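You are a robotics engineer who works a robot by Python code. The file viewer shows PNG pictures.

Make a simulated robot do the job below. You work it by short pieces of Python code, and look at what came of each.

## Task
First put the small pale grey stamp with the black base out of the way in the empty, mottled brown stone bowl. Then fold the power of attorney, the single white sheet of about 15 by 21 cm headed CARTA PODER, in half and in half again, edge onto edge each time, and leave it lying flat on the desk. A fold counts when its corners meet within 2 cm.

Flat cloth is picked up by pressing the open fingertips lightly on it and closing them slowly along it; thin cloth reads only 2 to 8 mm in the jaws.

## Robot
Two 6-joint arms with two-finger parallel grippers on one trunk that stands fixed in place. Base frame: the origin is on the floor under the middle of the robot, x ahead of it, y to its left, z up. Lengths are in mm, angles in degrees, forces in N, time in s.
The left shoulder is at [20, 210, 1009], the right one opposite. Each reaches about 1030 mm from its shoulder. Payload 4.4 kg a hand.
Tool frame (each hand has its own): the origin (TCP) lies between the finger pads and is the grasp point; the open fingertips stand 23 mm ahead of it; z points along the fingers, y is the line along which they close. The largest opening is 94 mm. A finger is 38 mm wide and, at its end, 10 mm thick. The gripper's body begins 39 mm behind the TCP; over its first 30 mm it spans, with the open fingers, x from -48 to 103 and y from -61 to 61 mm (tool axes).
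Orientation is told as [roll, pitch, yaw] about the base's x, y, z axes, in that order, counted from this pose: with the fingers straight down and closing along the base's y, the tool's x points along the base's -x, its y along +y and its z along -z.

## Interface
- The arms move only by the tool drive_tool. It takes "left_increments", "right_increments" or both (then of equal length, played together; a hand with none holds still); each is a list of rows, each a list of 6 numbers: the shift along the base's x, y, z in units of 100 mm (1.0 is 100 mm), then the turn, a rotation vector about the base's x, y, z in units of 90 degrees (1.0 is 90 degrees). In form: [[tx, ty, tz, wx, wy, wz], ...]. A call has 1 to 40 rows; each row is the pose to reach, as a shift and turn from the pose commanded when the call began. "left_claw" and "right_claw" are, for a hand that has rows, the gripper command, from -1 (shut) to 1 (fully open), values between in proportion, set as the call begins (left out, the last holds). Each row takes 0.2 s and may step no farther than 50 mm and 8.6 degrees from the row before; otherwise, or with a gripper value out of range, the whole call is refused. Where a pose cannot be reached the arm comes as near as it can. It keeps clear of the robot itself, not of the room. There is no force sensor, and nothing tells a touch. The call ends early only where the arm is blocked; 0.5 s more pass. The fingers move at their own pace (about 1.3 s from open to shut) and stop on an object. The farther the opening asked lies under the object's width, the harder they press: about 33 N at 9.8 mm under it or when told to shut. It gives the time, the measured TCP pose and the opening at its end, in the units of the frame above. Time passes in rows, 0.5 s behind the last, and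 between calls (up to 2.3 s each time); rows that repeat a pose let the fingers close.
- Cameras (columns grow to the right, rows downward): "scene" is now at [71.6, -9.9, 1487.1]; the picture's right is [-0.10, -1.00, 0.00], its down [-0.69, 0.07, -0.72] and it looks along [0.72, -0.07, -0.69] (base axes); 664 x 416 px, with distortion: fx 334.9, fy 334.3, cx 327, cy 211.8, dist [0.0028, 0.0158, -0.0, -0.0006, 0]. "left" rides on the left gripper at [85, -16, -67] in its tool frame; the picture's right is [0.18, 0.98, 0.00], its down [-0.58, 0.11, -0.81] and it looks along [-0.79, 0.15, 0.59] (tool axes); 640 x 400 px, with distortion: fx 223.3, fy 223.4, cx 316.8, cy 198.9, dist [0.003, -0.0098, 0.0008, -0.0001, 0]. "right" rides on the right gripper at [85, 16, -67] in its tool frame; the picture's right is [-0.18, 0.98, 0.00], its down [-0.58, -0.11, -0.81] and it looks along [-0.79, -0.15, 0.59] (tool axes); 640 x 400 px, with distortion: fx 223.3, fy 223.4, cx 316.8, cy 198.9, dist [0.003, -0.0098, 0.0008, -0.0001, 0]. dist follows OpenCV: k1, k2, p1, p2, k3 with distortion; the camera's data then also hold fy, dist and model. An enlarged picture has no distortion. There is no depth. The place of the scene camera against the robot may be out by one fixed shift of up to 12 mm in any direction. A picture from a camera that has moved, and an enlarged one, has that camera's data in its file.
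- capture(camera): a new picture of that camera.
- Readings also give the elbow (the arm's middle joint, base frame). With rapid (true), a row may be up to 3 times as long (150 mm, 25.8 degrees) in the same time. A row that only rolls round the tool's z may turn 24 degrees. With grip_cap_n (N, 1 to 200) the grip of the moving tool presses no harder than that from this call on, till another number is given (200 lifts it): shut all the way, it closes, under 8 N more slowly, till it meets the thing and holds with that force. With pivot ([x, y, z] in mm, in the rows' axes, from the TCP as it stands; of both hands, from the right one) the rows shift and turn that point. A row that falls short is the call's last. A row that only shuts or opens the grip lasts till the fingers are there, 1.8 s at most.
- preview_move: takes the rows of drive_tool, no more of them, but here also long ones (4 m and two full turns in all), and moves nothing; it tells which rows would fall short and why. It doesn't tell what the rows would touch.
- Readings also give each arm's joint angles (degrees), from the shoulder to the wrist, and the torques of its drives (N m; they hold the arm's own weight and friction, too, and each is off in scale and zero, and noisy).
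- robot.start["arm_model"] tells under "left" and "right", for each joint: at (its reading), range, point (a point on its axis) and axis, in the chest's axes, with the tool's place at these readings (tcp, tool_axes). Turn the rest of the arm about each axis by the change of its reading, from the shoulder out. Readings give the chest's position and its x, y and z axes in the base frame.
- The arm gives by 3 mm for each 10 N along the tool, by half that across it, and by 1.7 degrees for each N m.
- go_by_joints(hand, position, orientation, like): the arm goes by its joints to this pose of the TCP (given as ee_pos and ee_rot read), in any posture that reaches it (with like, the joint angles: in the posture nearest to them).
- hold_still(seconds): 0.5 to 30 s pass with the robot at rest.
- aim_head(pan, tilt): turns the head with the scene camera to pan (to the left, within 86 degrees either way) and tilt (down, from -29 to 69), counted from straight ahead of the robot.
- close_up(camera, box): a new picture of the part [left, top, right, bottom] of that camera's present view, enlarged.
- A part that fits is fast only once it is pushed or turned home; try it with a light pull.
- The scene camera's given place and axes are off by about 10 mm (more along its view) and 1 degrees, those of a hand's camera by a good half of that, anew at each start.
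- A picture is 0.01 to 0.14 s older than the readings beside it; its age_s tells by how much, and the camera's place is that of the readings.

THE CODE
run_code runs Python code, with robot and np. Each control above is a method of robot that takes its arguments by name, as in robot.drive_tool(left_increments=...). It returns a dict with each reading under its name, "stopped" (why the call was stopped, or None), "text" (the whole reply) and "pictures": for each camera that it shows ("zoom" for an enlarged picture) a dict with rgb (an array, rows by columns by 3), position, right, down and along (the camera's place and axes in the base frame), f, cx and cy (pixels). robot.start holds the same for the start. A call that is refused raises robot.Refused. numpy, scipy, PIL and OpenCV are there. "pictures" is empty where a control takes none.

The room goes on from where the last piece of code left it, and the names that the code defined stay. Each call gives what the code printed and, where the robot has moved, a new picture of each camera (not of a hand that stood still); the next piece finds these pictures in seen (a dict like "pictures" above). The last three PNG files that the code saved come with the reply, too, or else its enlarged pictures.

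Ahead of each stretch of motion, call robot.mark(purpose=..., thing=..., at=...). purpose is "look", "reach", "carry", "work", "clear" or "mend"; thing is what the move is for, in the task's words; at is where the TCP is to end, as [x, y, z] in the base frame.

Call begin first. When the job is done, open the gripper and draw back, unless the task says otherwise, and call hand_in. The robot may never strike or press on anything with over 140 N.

Request:
begin()

```text
The code runs in /workdir/runs/start0.
time_s: 0.0
left_ee_pos: [634.8, 233.1, 999.7]
left_ee_rot: [0.0, 0.0, 0.2]
left_grip_width: 94.0
left_joint angles: [-9.2, 33.5, 0.0, 99.4, -25.0, 53.1, 25.4]
left_joint torques: [-13.04, -28.22, -1.19, -12.01, -0.86, -0.14, 0.02]
left_elbow: [306.8, 288.4, 1368.8]
right_ee_pos: [713.0, -254.4, 1031.6]
right_ee_rot: [-0.1, -0.1, 0.0]
right_grip_width: 94.1
right_joint angles: [-7.6, 40.6, 0.0, 79.1, -22.1, 64.8, 17.9]
right_joint torques: [-10.37, -25.03, -0.84, -11.1, -1.64, 0.39, 0.09]
right_elbow: [351.7, -278.1, 1334.9]
chest position: [0.4, -0.5, 1008.5]
chest axes: [[1.0, 0.0, 0.0], [0.0, 1.0, 0.0], [0.0, 0.0, 1.0]]
head pan, tilt: [-5.5, 43.5]
at 0 s; pictures: scene, right, left
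```

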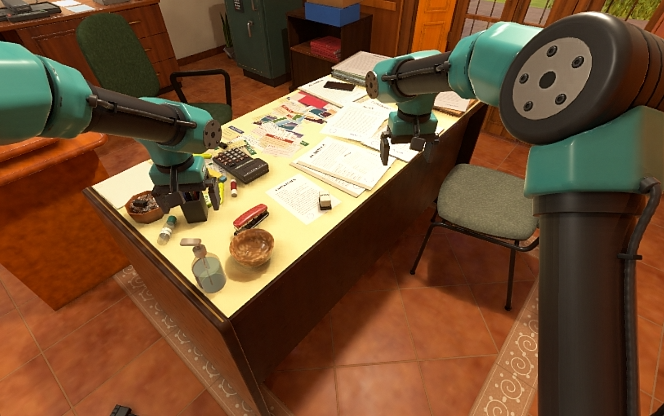

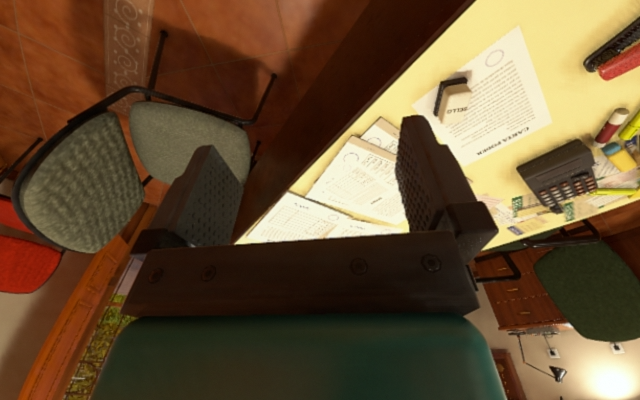

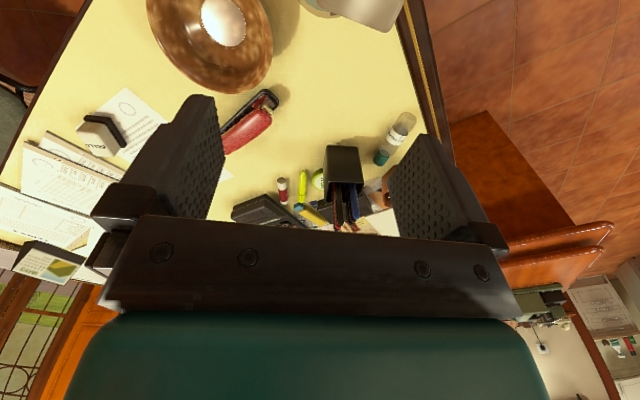

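```python
print(robot.start.keys())
print(robot.start['arm_model'])
for k,v in robot.start['pictures'].items():
    print(k,{a:(b if a!='rgb' else b.shape) for a,b in v.items()})
r=robot.close_up(camera='scene',box=[200,150,380,280])
Z1=r['pictures']['zoom']
print({a:(b if a!='rgb' else b.shape) for a,b in Z1.items()})
r=robot.close_up(camera='scene',box=[260,165,350,230])
Z2=r['pictures']['zoom']
r=robot.close_up(camera='right',box=[400,15,570,180])
Z3=r['pictures']['zoom']
```

```text
dict_keys(['stopped', 'text', 'time_s', 'left_ee_pos', 'left_ee_rot', 'left_grip_width', 'left_joint angles', 'left_joint torques', 'left_elbow', 'right_ee_pos', 'right_ee_rot', 'right_grip_width', 'right_joint angles', 'right_joint torques', 'right_elbow', 'chest position', 'chest axes', 'head pan, tilt', 'pictures', 'arm_model'])
{'left': {'at': [-9.24, 33.51, 0.0, 99.43, -24.99, 53.08, 25.42], 'range': [[-129.0, 129.0], [-84.0, 118.0], [0.0, 0.0], [2.0, 147.0], [-164.0, 164.0], [-115.0, 115.0], [-172.0, 172.0]], 'point': [[20.0, 148.4, -167.7], [20.0, 209.6, 0.0], [96.4, 238.0, 114.1], [308.5, 291.4, 361.1], [421.8, 256.7, 319.7], [634.1, 233.9, 168.7], [634.2, 233.8, 98.7]], 'axis': [[0.0, 0.3429, 0.9394], [0.1606, 0.9272, -0.3385], [0.0, 0.0, 0.0], [0.1606, 0.9272, -0.3385], [-0.7226, 0.344, 0.5996], [0.4296, 0.903, -0.0004], [-0.001, 0.0009, 1.0]], 'slides': [False, False, False, False, False, False, False], 'tcp': [634.3, 233.7, -8.3], 'tool_axes': [[-1.0, 0.0004, -0.001], [0.0004, 1.0, -0.0009], [0.001, -0.0009, -1.0]]}, 'right': {'at': [-7.58, 40.59, 0.0, 79.09, -22.06, 64.79, 17.86], 'range': [[-129.0, 129.0], [-84.0, 118.0], [0.0, 0.0], [2.0, 147.0], [-164.0, 164.0], [-115.0, 115.0], [-172.0, 172.0]], 'point': [[20.0, -148.4, -167.7], [20.0, -209.6, 0.0], [110.5, -234.8, 104.2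], [352.5, -280.6, 323.7], [474.7, -257.5, 307.6], [713.2, -254.8, 200.3], [713.2, -254.8, 130.3]], 'axis': [[0.0, 0.3429, -0.9394], [-0.132, 0.9312, 0.3399], [0.0, 0.0, 0.0], [-0.132, 0.9312, 0.3399], [0.8612, 0.2775, -0.4259], [-0.3067, 0.9518, 0.0], [0.0, 0.0, -1.0]], 'slides': [False, False, False, False, False, False, False], 'tcp': [713.2, -254.8, 23.3], 'tool_axes': [[-1.0, 0.0, 0.0], [0.0, 1.0, 0.0], [0.0, 0.0, -1.0]]}}
scene {'position': array([  71.6,   -9.9, 1487.1]), 'right': array([-0.096 , -0.9954,  0.    ]), 'down': array([-0.6858,  0.0662, -0.7248]), 'along': array([ 0.7214, -0.0696, -0.689 ]), 'f': 334.9, 'cx': 327.0, 'cy': 211.8, 'fy': 334.3, 'dist': array([ 0.0028,  0.0158, -0.    , -0.0006,  0.    ]), 'model': 'radial', 'age_s': 0.026, 'rgb': (416, 664, 3)}
right {'position': array([ 629.4, -237.9, 1099.3]), 'right': array([ 1.845e-01,  9.828e-01, -5.000e-04]), 'down': array([ 0.5826, -0.109 ,  0.8054]), 'along': array([ 0.7915, -0.1488, -0.5927]), 'f': 223.3, 'cx': 316.8, 'cy': 198.9, 'fy': 223.4, 'dist': array([ 0.003 , -0.0098,  0.0008, -0.0001,  0.    ]), 'model': 'radial', 'age_s': 0.038, 'rgb': (400, 640, 3)}
left {'position': array([ 548.7,  217.4, 1067.5]), 'right': array([-1.824e-01,  9.832e-01, -6.000e-04]), 'down': array([0.5806, 0.1082, 0.8069]), 'along': array([ 0.7935,  0.1468, -0.5906]), 'f': 223.3, 'cx': 316.8, 'cy': 198.9, 'fy': 223.4, 'dist': array([ 0.003 , -0.0098,  0.0008, -0.0001,  0.    ]), 'model': 'radial', 'age_s': 0.034, 'rgb': (400, 640, 3)}
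{'position': array([  71.6,   -9.9, 1487.1]), 'right': array([-0.096 , -0.9954,  0.    ]), 'down': array([-0.6858,  0.0662, -0.7248]), 'along': array([ 0.7214, -0.0696, -0.689 ]), 'f': 1067.3, 'cx': 449.5, 'cy': 197.1, 'age_s': 0.026, 'rgb': (415, 664, 3)}
at 0 s; pictures: 002_zoom.png, 003_zoom.png, 004_zoom.png
```

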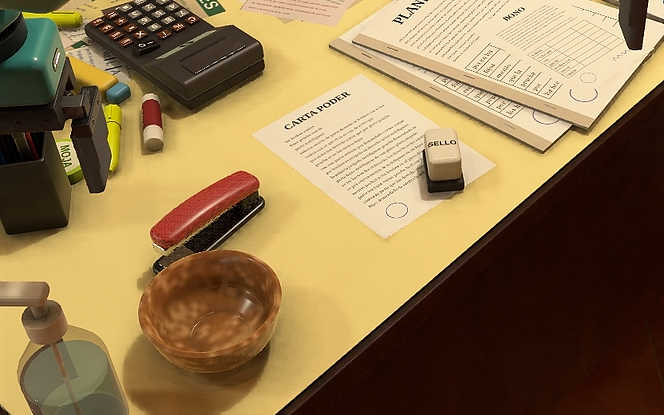

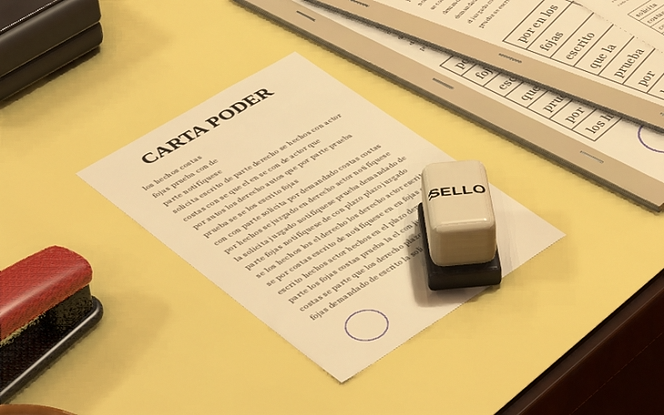

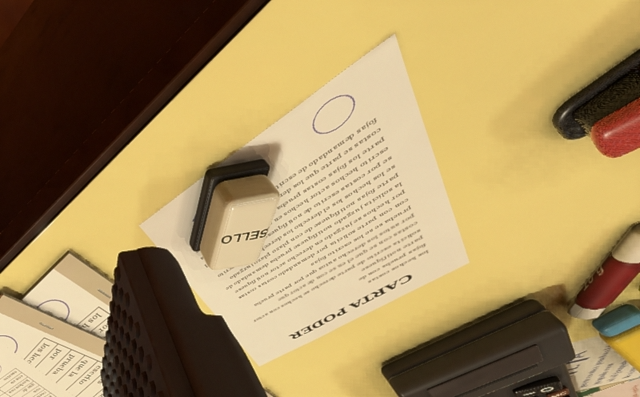

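```python
import cv2
from PIL import Image
def ray(p,u,v):
    fy=p.get('fy',p['f'])
    x=(u-p['cx'])/p['f']; y=(v-p['cy'])/fy
    if 'dist' in p and p['dist'] is not None:
        K=np.array([[p['f'],0,p['cx']],[0,fy,p['cy']],[0,0,1]])
        x,y=cv2.undistortPoints(np.array([[[u,v]]],float),K,np.array(p['dist'],float))[0,0]
    d=p['right']*x+p['down']*y+p['along']
    return np.array(p['position'],float),d/np.linalg.norm(d)
def onz(p,u,v,z):
    o,d=ray(p,u,v); return o+d*(z-o[2])/d[2]
def tri(*obs):
    A=np.zeros((3,3));b=np.zeros(3);R=[]
    for p,u,v in obs:
        o,d=ray(p,u,v);M=np.eye(3)-np.outer(d,d);A+=M;b+=M@o;R.append((o,M))
    X=np.linalg.solve(A,b)
    return X,[float(np.linalg.norm(M@(X-o))) for o,M in R]
def proj(p,X):
    d=np.array(X,float)-p['position']
    z=d@p['along'];return np.array([p['cx']+p['f']*(d@p['right'])/z,p['cy']+p.get('fy',p['f'])*(d@p['down'])/z])
np.set_printoptions(precision=1,suppress=True)
for n,a,b in [('TL',(77,174),(469,263)),('BL',(341,383),(394,34)),('BR',(566,235),(139,225))]:
    print(n,tri((Z2,*a),(Z3,*b)))
r=robot.close_up(camera='left',box=[50,60,210,190]);Z4=r['pictures']['zoom']
r=robot.close_up(camera='left',box=[130,0,320,170]);Z5=r['pictures']['zoom']
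r=robot.close_up(camera='scene',box=[305,185,345,220]);Z6=r['pictures']['zoom']
```

```text
TL (array([922.9, 110.9, 777.6]), [2.281633800442557, 2.2816338004424215])
BL (array([761.1, -16.6, 778.3]), [1.6374190994502589, 1.6374190994501994])
BR (array([ 840.2, -131.7,  788.9]), [2.3458310153191353, 2.3458310153189585])
at 0 s; pictures: 005_zoom.png, 006_zoom.png, 007_zoom.png
```

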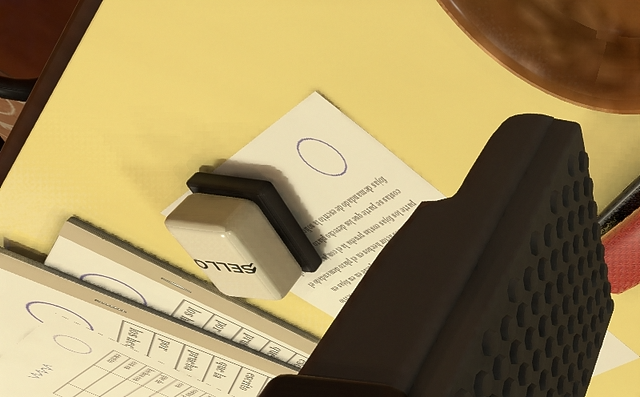

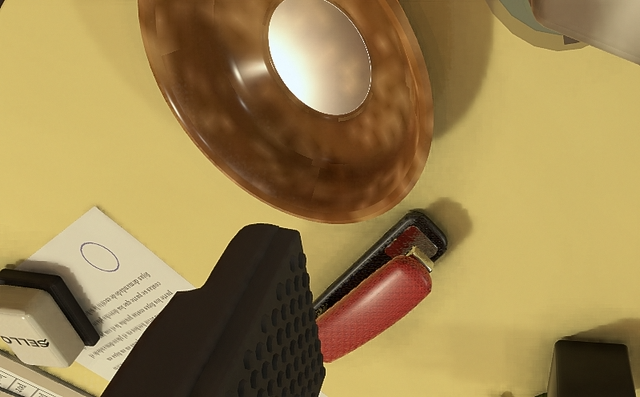

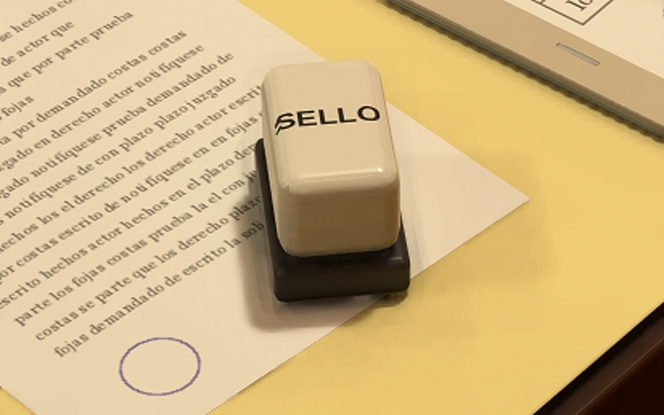

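```python
print('BL',tri((Z2,341,383),(Z3,394,34),(Z4,317,91)))
print('BL hands',tri((Z3,394,34),(Z4,317,91)))
print('BL sc-left',tri((Z2,341,383),(Z4,317,91)))
print('circle',tri((Z2,367,325),(Z3,334,114),(Z4,322,157)),tri((Z3,334,114),(Z4,322,157)))
for z in (765,770,775,780):
    P=[onz(Z2,*a,z) for a in [(77,174),(297,52),(566,235),(341,383)]]
    print(z,P,[np.linalg.norm(P[i]-P[(i+1)%4]) for i in range(4)])
    P=[onz(Z3,*a,z) for a in [(469,263),(258,366),(139,225),(394,34)]]
    print(z,P,[np.linalg.norm(P[i]-P[(i+1)%4]) for i in range(4)])
def ortho(p,z,x0,x1,y0,y1,s=1.0,grid=50):
    # rows: x from x1 down to x0; cols: y from y1 to y0
    xs=np.arange(x1,x0,-1/s);ys=np.arange(y1,y0,-1/s)
    X,Y=np.meshgrid(xs,ys,indexing='ij')
    D=np.stack([X,Y,np.full_like(X,z)],-1)-p['position']
    zz=D@p['along'];a=(D@p['right'])/zz;b=(D@p['down'])/zz
    if p.get('dist') is not None:
        k1,k2,p1,p2,k3=p['dist'];r2=a*a+b*b;k=1+k1*r2+k2*r2*r2
        a,b=a*k+2*p1*a*b+p2*(r2+2*a*a),b*k+p1*(r2+2*b*b)+2*p2*a*b
    u=p['cx']+p['f']*a;v=p['cy']+p.get('fy',p['f'])*b
    u[zz<=0]=-1
    im=cv2.remap(np.ascontiguousarray(p['rgb']),u.astype('f4'),v.astype('f4'),cv2.INTER_CUBIC)
    if grid:
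        ov=im.copy()
        for x in np.arange(np.ceil(x0/grid)*grid,x1,grid):
            r_=int(round((x1-x)*s));cv2.line(ov,(0,r_),(im.shape[1],r_),(0,0,255),1);cv2.putText(im,str(int(x)),(0,r_-2),0,0.4,(0,0,255),1);cv2.putText(ov,str(int(x)),(0,r_-2),0,0.4,(0,0,255),1)
        for y in np.arange(np.ceil(y0/grid)*grid,y1,grid):
            c=int(round((y1-y)*s));cv2.line(ov,(c,0),(c,im.shape[0]),(0,0,255),1);cv2.putText(im,str(int(y)),(c+2,10),0,0.4,(0,0,255),1);cv2.putText(ov,str(int(y)),(c+2,10),0,0.4,(0,0,255),1)
        im=cv2.addWeighted(im,0.7,ov,0.3,0)
    return im
Image.fromarray(ortho(Z1,775,520,1150,-300,350,1.4)).save('o1.png')
```

```text
BL (array([758.7, -14. , 770.7]), [8.629542343879038, 3.8002367287956362, 12.18398512891815])
BL hands (array([756.9, -12.6, 765.1]), [7.6421305391566845, 7.642130539156799])
BL sc-left (array([753.8, -12.7, 773.7]), [10.26548740237688, 10.26548740237686])
circle (array([794.8, -28.3, 771.2]), [9.140918411649153, 3.1678514605001857, 12.112437656581145]) (array([793. , -26.8, 765.6]), [7.330535599454783, 7.330535599454606])
765 [array([941.6, 113.8, 765. ]), array([1036.2,   -4.7,  765. ]), array([ 869.6, -134.8,  765. ]), array([776. , -15.8, 765. ])] [np.float64(151.61042572767397), np.float64(211.3965944465503), np.float64(151.38875661649553), np.float64(210.33075952472387)]
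765 [array([931.4, 122.1, 765. ]), array([1019.8,    3.3,  765. ]), array([ 853.9, -125.3,  765. ]), array([765.1,  -9. , 765. ])] [np.float64(148.10902168885076), np.float64(209.9267596299147), np.float64(146.39723178315077), np.float64(211.75378320383678)]
770 [array([935.6, 112.9, 770. ]), array([1029.5,   -4.7,  770. ]), array([ 864.1, -134. ,  770. ]), array([771.1, -15.8, 770. ])] [np.float64(150.56063743153993), np.float64(209.93283184824986), np.float64(150.34050321242066), np.float64(208.87437703251564)]
770 [array([926.8, 116.7, 770. ]), array([1013.9,   -0.3,  770. ]), array([ 850.5, -127. ,  770. ]), array([763. , -12.4, 770. ])] [np.float64(145.89381047603513), np.float64(206.78696364382563), np.float64(144.2076231713776), np.float64(208.5866611098519)]
775 [array([929.6, 112.1, 775. ]), array([1022.8,   -4.8,  775. ]), array([ 858.5, -133.1,  775. ]), array([766.3, -15.8, 775. ])] [np.float64(149.5108491354058), np.float64(208.46906924994937), np.float64(149.29224980834573), np.float64(207.41799454030738)]
775 [array([922.3, 111.4, 775. ]), array([1008.1,   -3.9,  775. ]), array([ 847.2, -128.7,  775. ]), array([761. , -15.8, 775. ])] [np.float64(143.6785992632196), np.float64(203.6471676577366), np.float64(142.0180145596045), np.float64(205.41953901586683)]
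780 [array([923.6, 111.2, 780. ]), array([1016.2,   -4.8,  780. ]), array([ 853. , -132.2,  780. ]), array([761.4, -15.7, 780. ])] [np.float64(148.46106083927194), np.float64(207.00530665164897), np.float64(148.24399640427092), np.float64(205.96161204809906)]
780 [array([917.8, 106. , 780. ]), array([1002.3,   -7.5,  780. ]), array([ 843.8, -130.4,  780. ]), array([759. , -19.2, 780. ])] [np.float64(141.46338805040398), np.float64(200.50737167164755), np.float64(139.82840594783136), np.float64(202.25241692188183)]
at 0 s; pictures: o1.png
```

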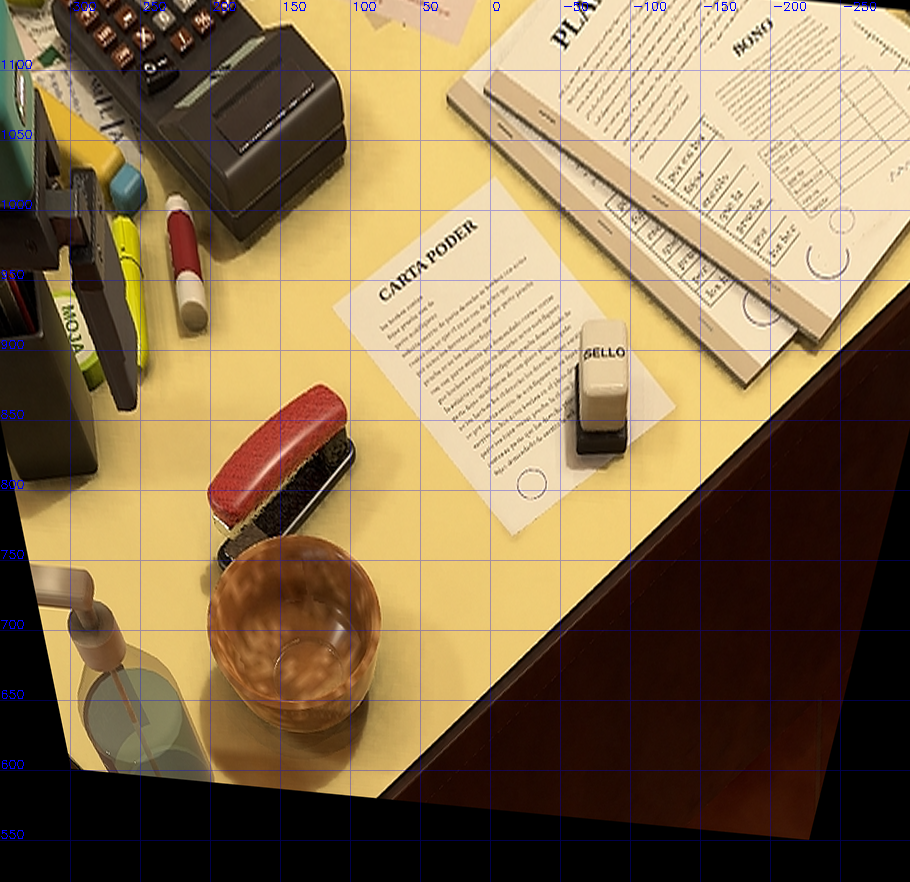

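```python
zd=768
print('base near', onz(Z6,279,302,zd),onz(Z6,410,290,zd))
print('SELLO S', tri((Z6,285,122),(Z3,266,234)),tri((Z6,285,122),(Z4,250,268)))
print('SELLO O', tri((Z6,369,114),(Z3,226,240)),tri((Z6,369,114),(Z4,200,264)))
for z in (815,820,825,830):
    print(z,[onz(Z6,*a,z) for a in [(264,66),(376,58),(396,182),(276,190)]])
r=robot.close_up(camera='scene',box=[215,215,295,280]);Z7=r['pictures']['zoom']
r=robot.close_up(camera='scene',box=[350,60,470,175]);Z8=r['pictures']['zoom']
r=robot.close_up(camera='scene',box=[120,110,250,235]);Z9=r['pictures']['zoom']
```

```text
base near [832.4 -63.  768. ] [833.7 -97.9 768. ]
SELLO S (array([839.4, -67.1, 820.9]), [2.86650690778616, 2.8665069077860705]) (array([840.9, -65.8, 808.6]), [11.033865066441372, 11.033865066441223])
SELLO O (array([839.6, -89. , 821.1]), [3.363723954084734, 3.3637239540845845]) (array([840.6, -87.7, 810.2]), [10.758361176156324, 10.758361176156155])
815 [array([873.4, -63. , 815. ]), array([873.9, -92.7, 815. ]), array([824.3, -92.9, 815. ]), array([824.2, -62.2, 815. ])]
820 [array([867.5, -62.6, 820. ]), array([867.9, -92.1, 820. ]), array([818.7, -92.3, 820. ]), array([818.6, -61.8, 820. ])]
825 [array([861.5, -62.2, 825. ]), array([861.9, -91.5, 825. ]), array([813.1, -91.7, 825. ]), array([813. , -61.4, 825. ])]
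830 [array([855.5, -61.8, 830. ]), array([856. , -90.9, 830. ]), array([807.5, -91.1, 830. ]), array([807.4, -61. , 830. ])]
at 0 s; pictures: 008_zoom.png, 009_zoom.png, 010_zoom.png
```

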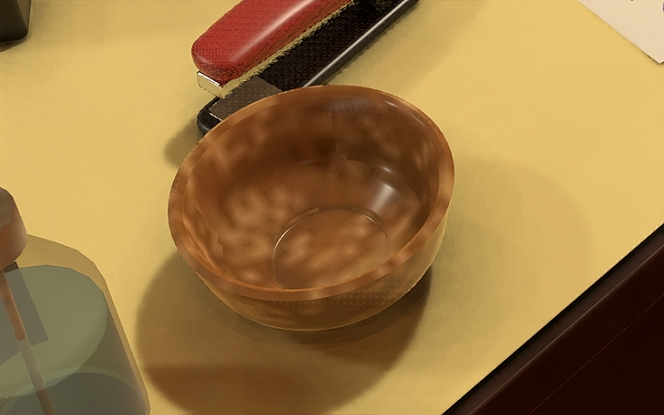

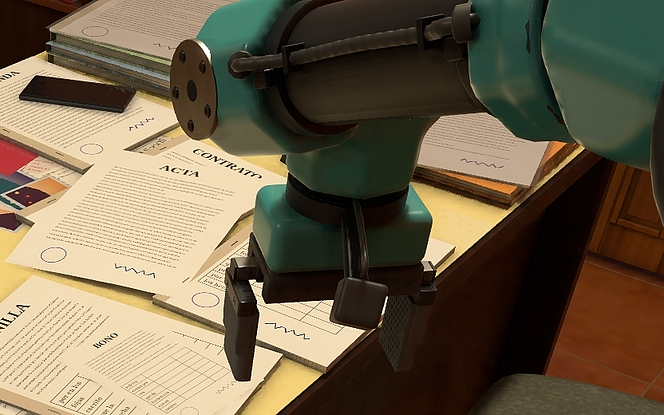

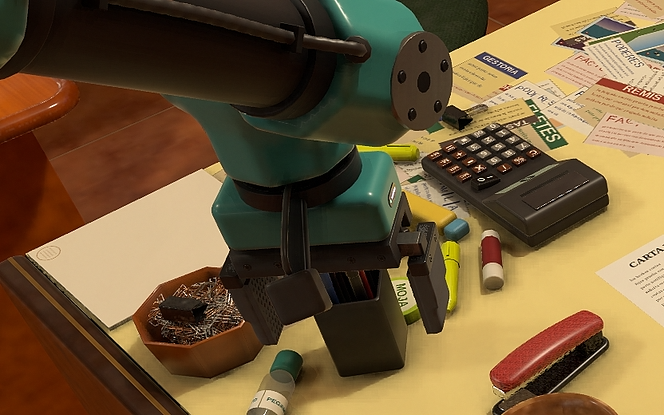

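```python
from scipy.spatial.transform import Rotation as Rot
R0=np.diag([-1.,1,-1])
def Rtool(rpy): return Rot.from_euler('xyz',rpy,degrees=True).as_matrix()@R0
def finger_pts(pos,rpy,w,hw=10):
    R=Rtool(rpy);out=[]
    for s in (1,-1):
        out.append([np.array(pos)+R@np.array([x,s*y,23]) for x,y in [(hw,w/2),(hw,w/2+10),(-hw,w/2+10),(-hw,w/2)]])
    return out
def draw(p,polys,name,sc=2,col=(0,255,0)):
    im=cv2.resize(np.ascontiguousarray(p['rgb']),None,fx=sc,fy=sc,interpolation=cv2.INTER_CUBIC)
    for P in polys:
        pts=np.array([(proj(p,X)+0.5)*sc-0.5 for X in P]).round().astype(np.int32)
        cv2.polylines(im,[pts],True,col,1)
    Image.fromarray(im).save(name)
s=robot.start
draw(Z8,finger_pts(s['right_ee_pos'],s['right_ee_rot'],94,19),'a.png')
draw(Z9,finger_pts(s['left_ee_pos'],s['left_ee_rot'],94,19),'b.png')
rim=[(168,210),(200,140),(270,97),(340,85),(410,103),(454,160),(438,220),(385,275),(310,299),(230,290),(183,252)]
def circ(P):
    P=np.array(P)[:,:2];A=np.c_[2*P,np.ones(len(P))];c=np.linalg.lstsq(A,(P**2).sum(1),rcond=None)[0]
    r=np.sqrt(c[2]+c[0]**2+c[1]**2);return c[:2],r,np.std(np.linalg.norm(P-c[:2],axis=1))
rimL=[(139,20),(160,90),(215,165),(280,210),(340,223),(400,200),(432,130),(425,60),(400,5)]
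for z in (805,815,825,835):
    print(z,circ([onz(Z7,*a,z) for a in rim]),circ([onz(Z5,*a,z) for a in rimL]))
for z in (770,775,780):
    print(z,onz(Z7,331,253,z),onz(Z7,273,262,z),onz(Z7,389,244,z),onz(Z5,320,55,z))
```

```text
805 (array([678.8, 133.4]), np.float64(59.25520645197103), np.float64(0.5734729717556335)) (array([650. , 130.4]), np.float64(59.15959177569291), np.float64(0.17261040412322157))
815 (array([669.9, 131.3]), np.float64(58.386489160489496), np.float64(0.5650655099205325)) (array([646.2, 133.7]), np.float64(56.90589304137635), np.float64(0.16603476968043793))
825 (array([661. , 129.2]), np.float64(57.517771869008456), np.float64(0.556658048085467)) (array([642.3, 137.1]), np.float64(54.652194307067056), np.float64(0.1594591352376555))
835 (array([652.1, 127.1]), np.float64(56.64905457752077), np.float64(0.5482505862503665)) (array([638.5, 140.4]), np.float64(52.39849557274963), np.float64(0.15288350079485832))
770 [671.6 130.5 770. ] [669.  154.9 770. ] [674.2 105.8 770. ] [645.9 132.7 770. ]
775 [667.4 129.5 775. ] [664.8 153.7 775. ] [670. 105. 775.] [644.3 134.1 775. ]
780 [663.2 128.5 780. ] [660.6 152.6 780. ] [665.8 104.2 780. ] [642.7 135.5 780. ]
at 0 s; pictures: a.png, b.png
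```

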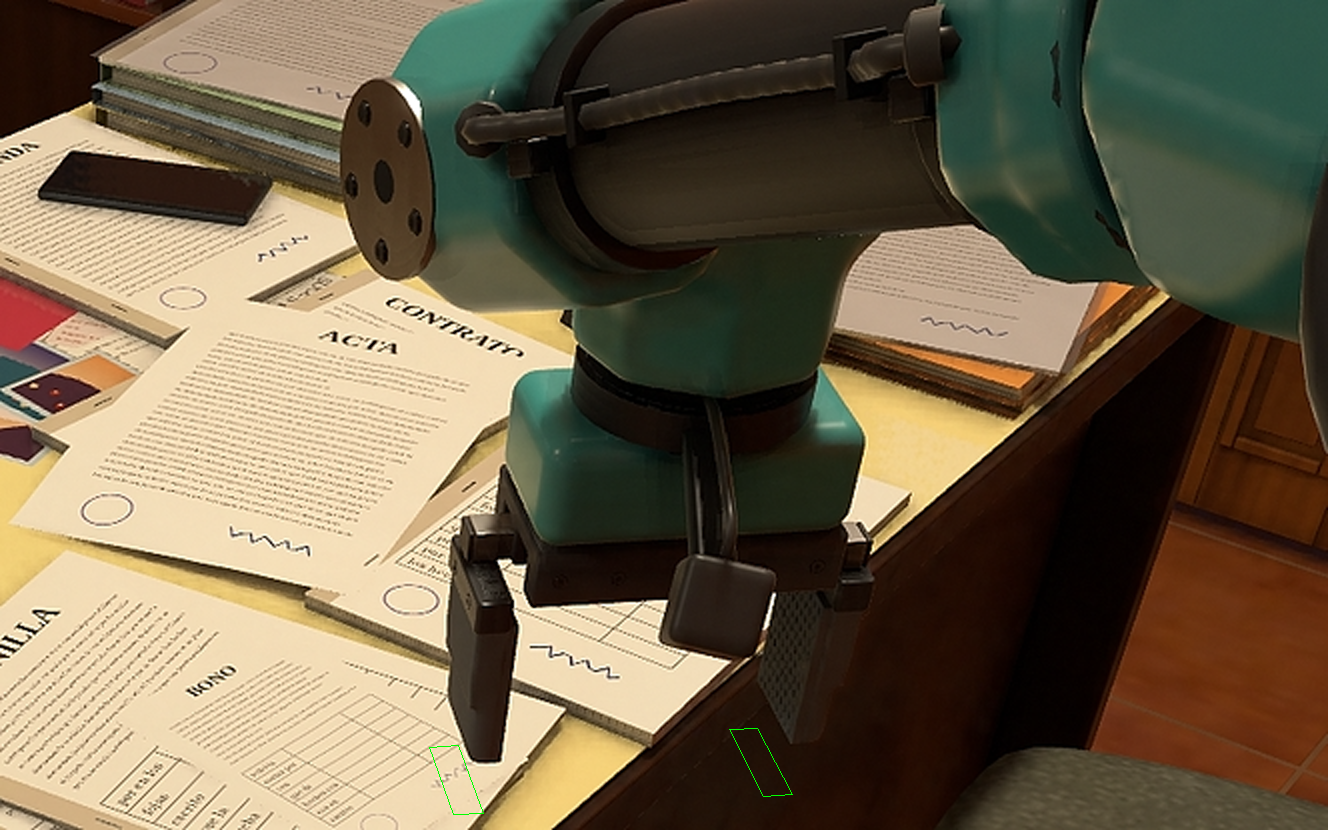

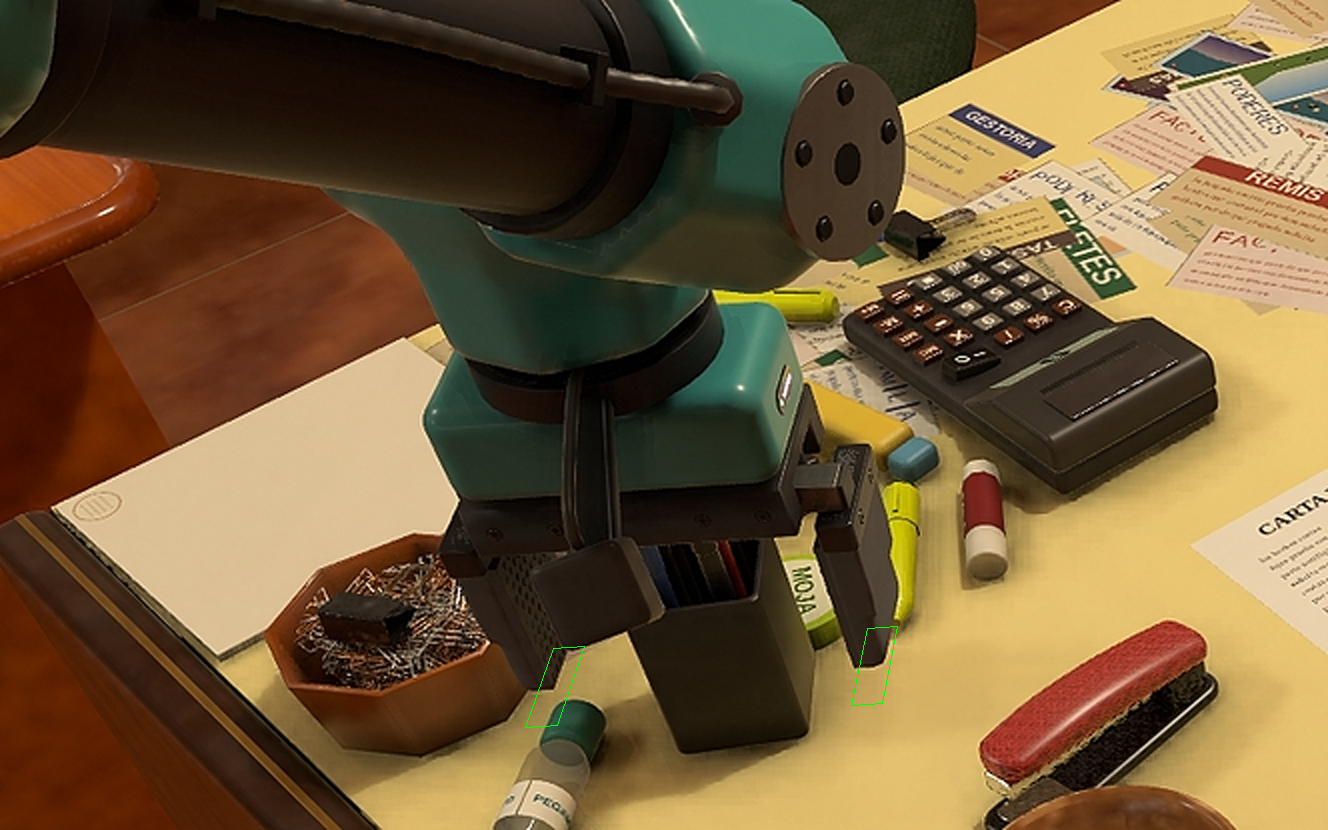

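```python
def finger_wire(pos,rpy,w):
    R=Rtool(rpy);out=[]
    for s_ in (1,-1):
        for z in (23,0,-20):
            out.append([np.array(pos)+R@np.array([x,s_*y,z]) for x,y in [(19,w/2),(19,w/2+10),(-19,w/2+10),(-19,w/2)]])
    return out
ZR=robot.close_up(camera='right',box=[120,80,520,330])['pictures']['zoom']
ZL=robot.close_up(camera='left',box=[100,70,500,320])['pictures']['zoom']
for Z,h,n in((ZR,'right','a.png'),(ZL,'left','b.png')):
    q=dict(Z);q['rgb']=(255*(Z['rgb']/255.)**0.55).astype('u1')
    draw(q,finger_wire(s[h+'_ee_pos'],s[h+'_ee_rot'],94),n)
```

```text
at 0 s; pictures: a.png, b.png
```

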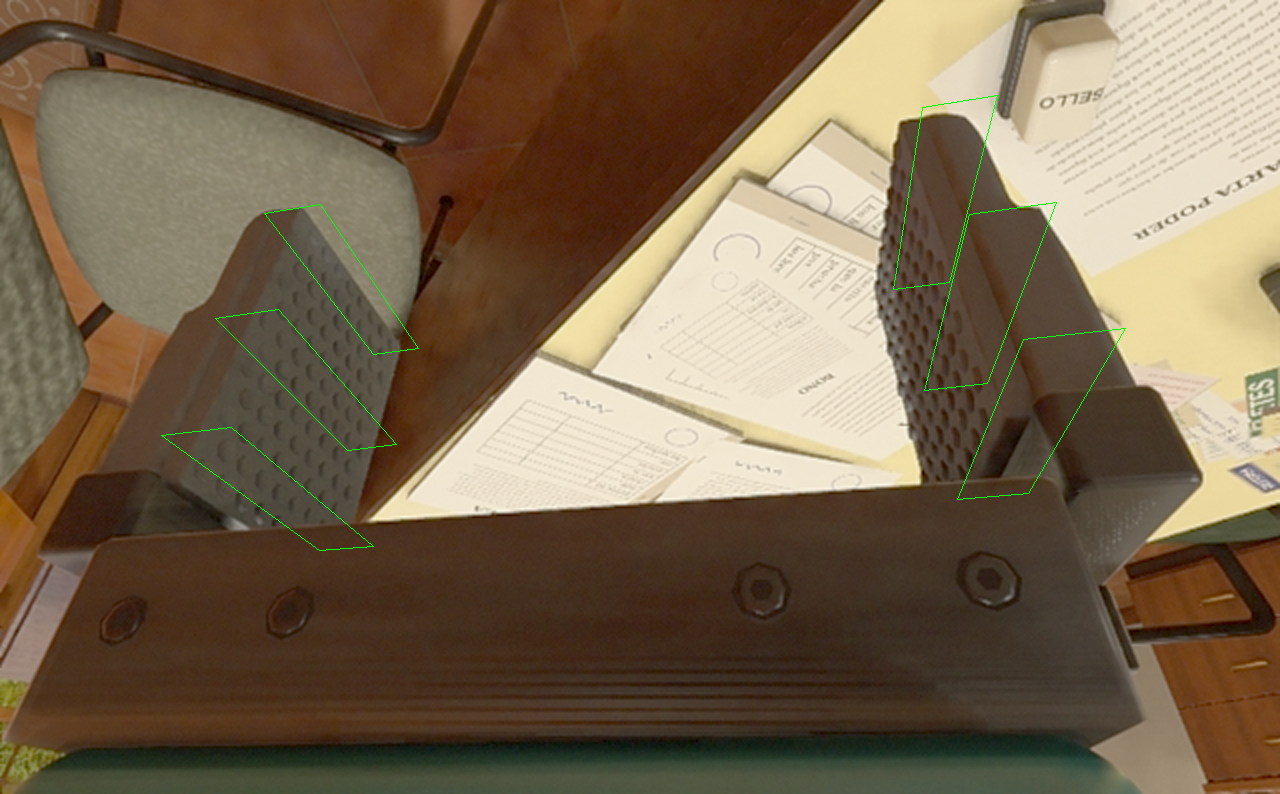

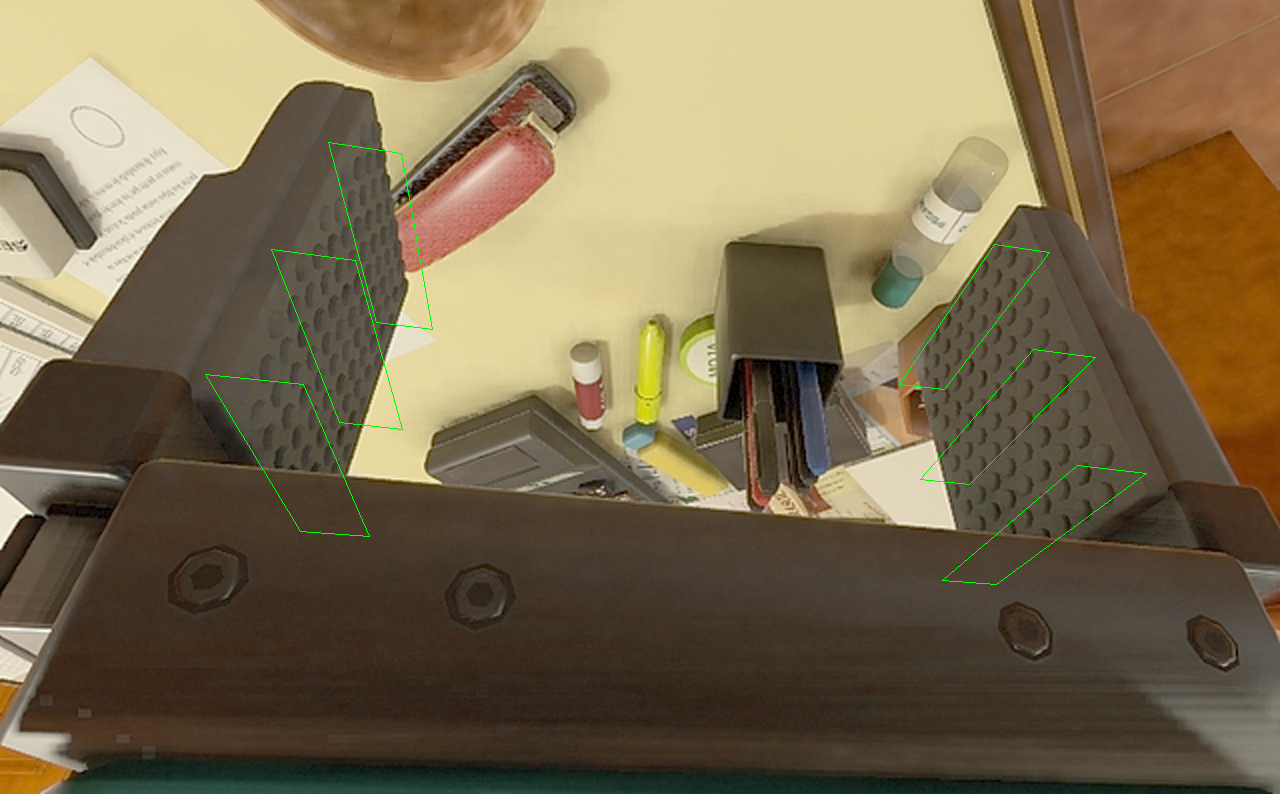

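```python
from scipy.optimize import least_squares
CAL={c:np.zeros(6) for c in('scene','left','right')}
def fix(p,cam,c=None):
    c=CAL[cam] if c is None else c
    A=np.stack([p['right'],p['down'],p['along']],1)
    U,_,Vt=np.linalg.svd(A);A=U@Vt
    q=dict(p);q['position']=np.array(p['position'])+A@c[:3]
    B=A@Rot.from_rotvec(np.radians(c[3:])).as_matrix()
    q['right'],q['down'],q['along']=B.T
    return q
OBS=[]   # (cam,pic,pointfn,u,v,sigma_px)
VAR={'zd':np.array([765.]),'hw':np.array([19.]),'scr':np.array([35.,-45.,20.,45.])}
def tp(pos,rpy,f):
    R=Rtool(rpy);pos=np.array(pos)
    return lambda V: pos+R@np.array(f(V))
def desk(n,init):
    VAR.setdefault(n,np.array(init[:2],float));return lambda V: np.r_[V[n],V['zd'][0]]
def free(n,init):
    VAR.setdefault(n,np.array(init,float));return lambda V: V[n]
def add(cam,p,fn,u,v,sg=1.5): OBS.append((cam,p,fn,u,v,sg))
for h,Z,pts,scr in(('right',ZR,[(305,208),(402,337),(900,122),(877,283)],[(123,619),(290,612),(762,591),(989,580)]),('left',ZL,[(372,92),(408,281),(1017,207),(918,347)],[(208,579),(480,596),(1026,631),(1213,643)])):
    P,Q=s[h+'_ee_pos'],s[h+'_ee_rot']
    for (sx,sy),(u,v) in zip([(1,-1),(-1,-1),(1,1),(-1,1)],pts):
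        add(h,Z,tp(P,Q,lambda V,sx=sx,sy=sy:[sx*V['hw'][0],sy*47,23]),u/2-.25,v/2-.25,2.5)
    for (k,sy),(u,v) in zip([(3,-1),(2,-1),(2,1),(3,1)],scr):
        add(h,Z,tp(P,Q,lambda V,k=k,sy=sy:[V['scr'][0],sy*V['scr'][k],V['scr'][1]]),u/2-.25,v/2-.25,1)
P,Q=s['right_ee_pos'],s['right_ee_rot']
for (sx,y),(u,v) in [((1,56),(471,761)),((1,47),(501,761)),((1,-47),(792,743)),((-1,-47),(757,683))]:
    add('scene',Z8,tp(P,Q,lambda V,sx=sx,y=y:[sx*V['hw'][0],y,23]),u/2-.25,v/2-.25,2.5)
P,Q=s['left_ee_pos'],s['left_ee_rot']
for (sx,y),(u,v) in [((1,-47),(855,667)),((1,-56),(884,665)),((1,56),(525,690)),((1,47),(555,689))]:
    add('scene',Z9,tp(P,Q,lambda V,sx=sx,y=y:[sx*V['hw'][0],y,23]),u/2-.25,v/2-.25,2.5)
TL=desk('TL',[925,115]);TR=desk('TR',[1015,0]);BR=desk('BR',[850,-128]);BL=desk('BL',[760,-12]);CI=desk('CI',[795,-28])
for f_,a in((TL,(77,174)),(TR,(297,52)),(BR,(566,235)),(BL,(341,383)),(CI,(367,325))): add('scene',Z2,f_,*a)
for f_,a in((TL,(469,263)),(BR,(139,225)),(BL,(394,34)),(CI,(334,114))): add('right',Z3,f_,*a)
for f_,a in((BL,(317,91)),(CI,(322,157)),(TL,(633,363))): add('left',Z4,f_,*a)
SS=free('SS',[840,-67,815]);SO=free('SO',[840,-89,815])
add('scene',Z6,SS,285,122,4);add('right',Z3,SS,268,234,3);add('left',Z4,SS,247,268,3)
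add('scene',Z6,SO,369,114,3);add('right',Z3,SO,226,240,2);add('left',Z4,SO,200,264,2)
NB=free('NB',[870,-180,775]);add('scene',Z1,NB,543,151,2);add('right',Z3,NB,68,252,2);add('left',Z4,NB,73,217,2)
def solve(verbose=True):
    keys=list(VAR);x0=np.concatenate([CAL[c] for c in('scene','left','right')]+[VAR[k] for k in keys])
    def un(x):
        C={c:x[6*i:6*i+6] for i,c in enumerate(('scene','left','right'))};V={};i=18
        for k in keys: V[k]=x[i:i+len(VAR[k])];i+=len(VAR[k])
        return C,V
    def res(x):
        C,V=un(x);r=[];cache={}
        for cam,p,fn,u,v,sg in OBS:
            if id(p) not in cache: cache[id(p)]=fix(p,cam,C[cam])
            r+=list((proj(cache[id(p)],fn(V))-[u,v])/sg)
        r+=list(C['scene']/[10,10,14,.8,.8,.8])+list(C['left']/[5,5,5,.5,.5,.5])+list(C['right']/[5,5,5,.5,.5,.5])
        r+=[(V['hw'][0]-18.5)/1]
        return np.array(r)
    o=least_squares(res,x0,loss='soft_l1',f_scale=2)
    C,V=un(o.x);CAL.update(C);VAR.update(V)
    cov=np.linalg.pinv(o.jac.T@o.jac);Cs,Vs=un(np.sqrt(np.diag(cov)))
    if verbose:
        print(CAL);print({k:(V[k],Vs[k]) for k in V});print('res',np.abs(o.fun).round(1)[:2*len(OBS)].reshape(-1,2).max(1))
solve()
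c=[VAR[k] for k in('TL','TR','BR','BL')];print([round(np.linalg.norm(c[i]-c[(i+1)%4]),1) for i in range(4)])
```

```text
{'scene': array([ 0.1,  9.8, 13.6, -0.2, -0.4,  0.4]), 'left': array([-2.4,  5.6, 10.1,  0.1,  1.1, -0.3]), 'right': array([ 5.1,  0.3,  0.3,  0.1, -0.8, -0.9])}
{'zd': (array([757.3]), array([1.8])), 'hw': (array([17.2]), array([0.4])), 'scr': (array([ 25.4, -47.8,  21.1,  38.4]), array([1.1, 0.7, 0.4, 0.8])), 'TL': (array([930.8, 118.7]), array([3.2, 1.5])), 'TR': (array([1021.3,    2.1]), array([3.9, 1.9])), 'BR': (array([ 856.6, -125.9]), array([2.5, 1.2])), 'BL': (array([765.9,  -9.1]), array([2. , 0.9])), 'CI': (array([802.9, -23. ]), array([2.2, 1. ])), 'SS': (array([849.3, -59.5, 797.3]), array([2.6, 1.2, 2.3])), 'SO': (array([851.3, -82.1, 796.2]), array([2.5, 1.1, 2.1])), 'NB': (array([ 870.6, -174.5,  756.6]), array([3. , 1.5, 2.7]))}
res [0.5 0.5 0.5 0.3 0.4 0.2 0.4 0.2 0.6 0.  0.4 0.5 0.6 0.2 0.4 0.5 1.  0.5
 0.8 0.3 0.2 0.4 0.5 0.2 0.7 0.  0.1 0.2 0.4 0.5 0.1 0.2 0.2 0.5 0.6 2.8
 0.5 0.7 0.3 0.1 0.1 0.  1.1 0.1 0.5]
[np.float64(147.6), np.float64(208.5), np.float64(147.9), np.float64(208.6)]
at 0 s; pictures: none, as the robot has not moved
```

```python
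zd=756
S6=fix(Z6,'scene');S7=fix(Z7,'scene');L5=fix(Z5,'left');S1=fix(Z1,'scene')
print('stamp base near',onz(S6,279,302,zd),onz(S6,410,290,zd))
print('top',[onz(S6,*a,797) for a in [(264,66),(376,58),(396,182),(276,190)]])
for z in (800,805,810,815):
    print(z,circ([onz(S7,*a,z) for a in rim]),circ([onz(L5,*a,z) for a in rimL]))
for z in (758,762,766,770):
    print(z,onz(S7,331,253,z),onz(L5,320,55,z))
ZB=robot.close_up(camera='scene',box=[165,225,255,305])['pictures']['zoom']
ZBL=robot.close_up(camera='left',box=[280,0,420,60])['pictures']['zoom']
Image.fromarray(ortho(fix(s['pictures']['scene'],'scene'),zd,450,1150,-400,400,1.2)).save('o1.png')
Image.fromarray(ZB['rgb']).save('a.png');Image.fromarray(ZBL['rgb']).save('b.png')
```

```text
stamp base near [825.3 -55.6 756. ] [826.3 -90.2 756. ]
top [array([872.5, -56.5, 797. ]), array([872.6, -86.1, 797. ]), array([823.3, -86.3, 797. ]), array([823.5, -55.6, 797. ])]
800 (array([669. , 137.3]), np.float64(58.1873800758017), np.float64(0.5005762676069258)) (array([663.5, 133.1]), np.float64(59.61236030640634), np.float64(0.14392331301997052))
805 (array([664.5, 136.2]), np.float64(57.75358402958336), np.float64(0.49684439300728583)) (array([661.6, 134.6]), np.float64(58.49212672585647), np.float64(0.14121871069522635))
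810 (array([660.1, 135.1]), np.float64(57.319787983364506), np.float64(0.4931125184076555)) (array([659.6, 136.2]), np.float64(57.37189314532008), np.float64(0.13851410837048578))
815 (array([655.7, 134. ]), np.float64(56.88599193714035), np.float64(0.48938064380802804)) (array([657.7, 137.8]), np.float64(56.25165956476922), np.float64(0.1358095060457338))
758 [668.1 136.3 758. ] [661.4 133.6 758. ]
762 [664.8 135.5 762. ] [660.1 134.7 762. ]
766 [661.5 134.6 766. ] [658.8 135.7 766. ]
770 [658.2 133.8 770. ] [657.5 136.8 770. ]
at 0 s; pictures: o1.png, a.png, b.png
```

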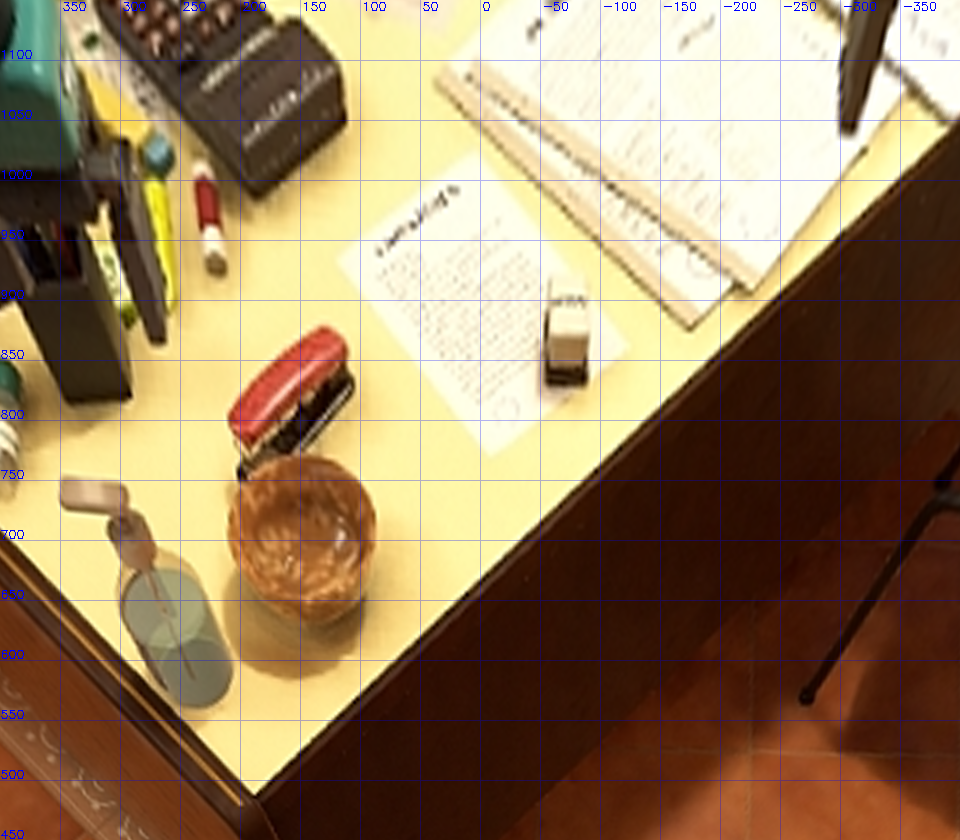

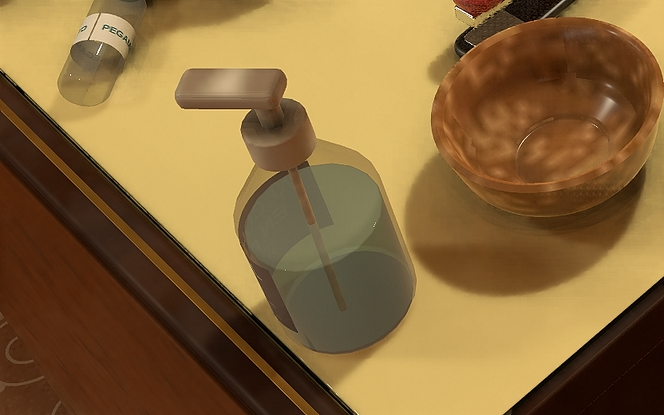

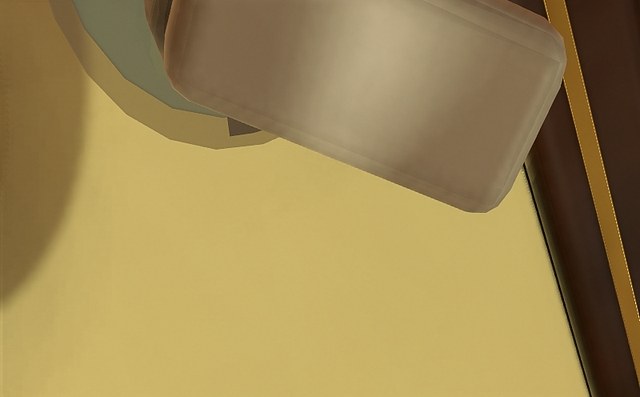

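```python
from scipy.spatial.transform import Slerp
from scipy.interpolate import PchipInterpolator
CMD={h:(np.array(s[h+'_ee_pos'],float),Rtool(s[h+'_ee_rot'])) for h in('left','right')}
LAST={'r':s}
def ang(A,B): return np.degrees(np.linalg.norm(Rot.from_matrix(B@A.T).as_rotvec()))
def path(h,wps,n=None,v=35,w=6.5,start=None):
    P0,Rs=CMD[h] if start is None else start
    Ps=[P0]+[np.array(p,float) for p,_ in wps];Rr=[Rs]+[R for _,R in wps]
    seg=[max(np.linalg.norm(Ps[i+1]-Ps[i])/v,ang(Rr[i],Rr[i+1])/w,1e-3) for i in range(len(wps))]
    T=np.r_[0,np.cumsum(seg)]
    if n is None: n=max(2,int(np.ceil(T[-1]*1.2))+1)
    u=np.arange(1,n+1)/n;a=0.17
    e=np.where(u<a,u*u/(2*a),np.where(u>1-a,1-a-(1-u)**2/(2*a),u-a/2))/(1-a)
    tt=np.clip(e*T[-1],0,T[-1])
    pp=PchipInterpolator(T,np.array(Ps))(tt) if len(wps)>1 else Ps[0]+np.outer(tt/T[-1],Ps[1]-Ps[0])
    rr=Slerp(T,Rot.from_matrix(np.array(Rr)))(tt).as_matrix()
    return list(zip(pp,rr))
def rows(h,poses):
    P0,Rs=CMD[h]
    return [[float(x) for x in np.r_[(p-P0)/100,Rot.from_matrix(R@Rs.T).as_rotvec()/(np.pi/2)]] for p,R in poses]
def show(r,hs=('left','right')):
    print('t',r['time_s'],'stopped',r['stopped'])
    for h in hs:
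        print(h,r[h+'_ee_pos'],r[h+'_ee_rot'],'w',r[h+'_grip_width'],'err',np.array(r[h+'_ee_pos'])-CMD[h][0],round(ang(Rtool(r[h+'_ee_rot']),CMD[h][1]),1),'q',r[h+'_joint angles'],'tq',r[h+'_joint torques'])
def claw(w): return float(np.clip(w/47-1,-1,1))
def pad(L,Rr):
    if L and Rr:
        n=max(len(L),len(Rr));L=L+[L[-1]]*(n-len(L));Rr=Rr+[Rr[-1]]*(n-len(Rr))
    return L,Rr
def drive(L=None,R=None,lw=None,rw=None,quiet=False,**kw):
    L,R=pad(L,R);a=dict(kw)
    if L: a['left_increments']=rows('left',L)
    if R: a['right_increments']=rows('right',R)
    if lw is not None: a['left_claw']=claw(lw)
    if rw is not None: a['right_claw']=claw(rw)
    r=robot.drive_tool(**a)
    if L: CMD['left']=L[-1]
    if R: CMD['right']=R[-1]
    LAST['r']=r
    if r['stopped']: print('STOP',r['text'])
    if not quiet: show(r,[h for h,x in(('left',L),('right',R)) if x])
    return r
def preview(L=None,R=None):
    L,R=pad(L,R);a={}
    if L: a['left_increments']=rows('left',L)
    if R: a['right_increments']=rows('right',R)
    print(robot.preview_move(**a)['text'])
Rs_=Rtool([0,-17,1])
G=np.array([846,-72,798.])
pre=G-Rs_[:,2]*75
pl=path('left',[(pre+[-50,50,65],Rtool([0,-13,1])),(pre,Rs_)])
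preview(L=pl+[(G,Rs_)])
print(len(pl))
```

```text
every row is in reach
15
at 0 s; pictures: scene
```

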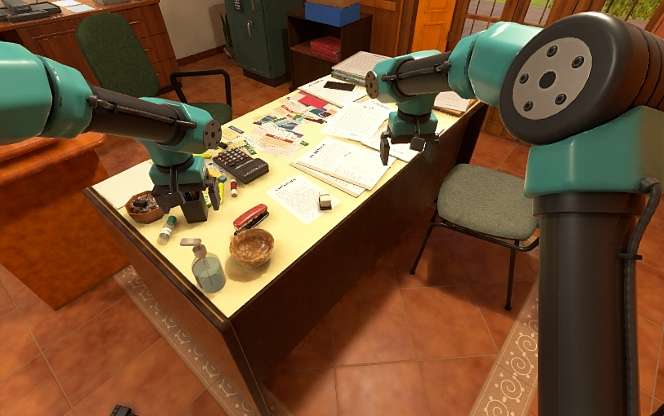

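```python
robot.mark(purpose='reach',thing='the pale grey stamp',at=[float(x) for x in G])
r=drive(L=pl,lw=66)
RA=r
```

```text
t 3.4 stopped None
left [822.4, -73.1, 869.9] [0.2, -16.9, 0.5] w 66.1 err [-1.7 -0.7  0.2] 0.5 q [-24.4, 72.8, 0.0, 55.5, -34.0, 49.1, 44.0] tq [-15.96, -43.17, -1.46, -12.23, -1.2, -0.5, 0.12]
at 3 s; pictures: scene, left
```

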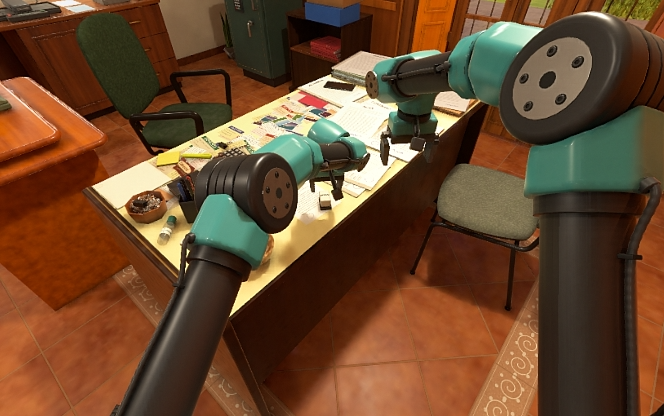

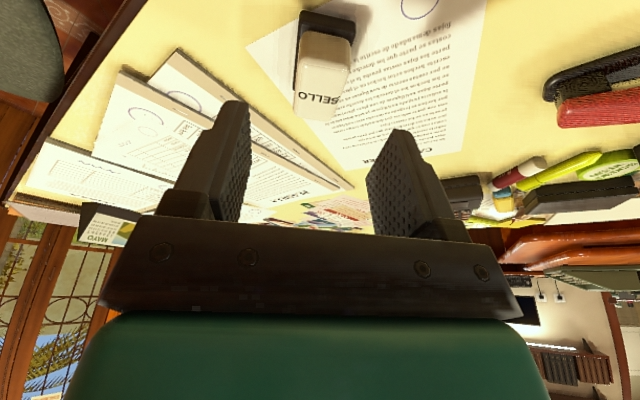

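```python
A1=robot.close_up(camera='left',box=[220,0,520,188])['pictures']['zoom']
A2=robot.close_up(camera='left',box=[100,20,300,145])['pictures']['zoom']
A3=robot.close_up(camera='scene',box=[290,160,370,220])['pictures']['zoom']
q=fix(A1,'left')
for k in('TL','TR','BR','CI'): print(k,proj(q,np.r_[VAR[k],VAR['zd']]))
for k in('SS','SO'): print(k,proj(q,VAR[k]))
print(proj(fix(A2,'left'),VAR['NB']))
```

```text
TL [498.1 318.4]
TR [260.9 359.4]
BR [56.5 98.9]
CI [421.3  -1.1]
SS [244.8 210.9]
SO [175.9 199.4]
[258.   90.6]
at 3 s; pictures: 019_zoom.png, 020_zoom.png, 021_zoom.png
```

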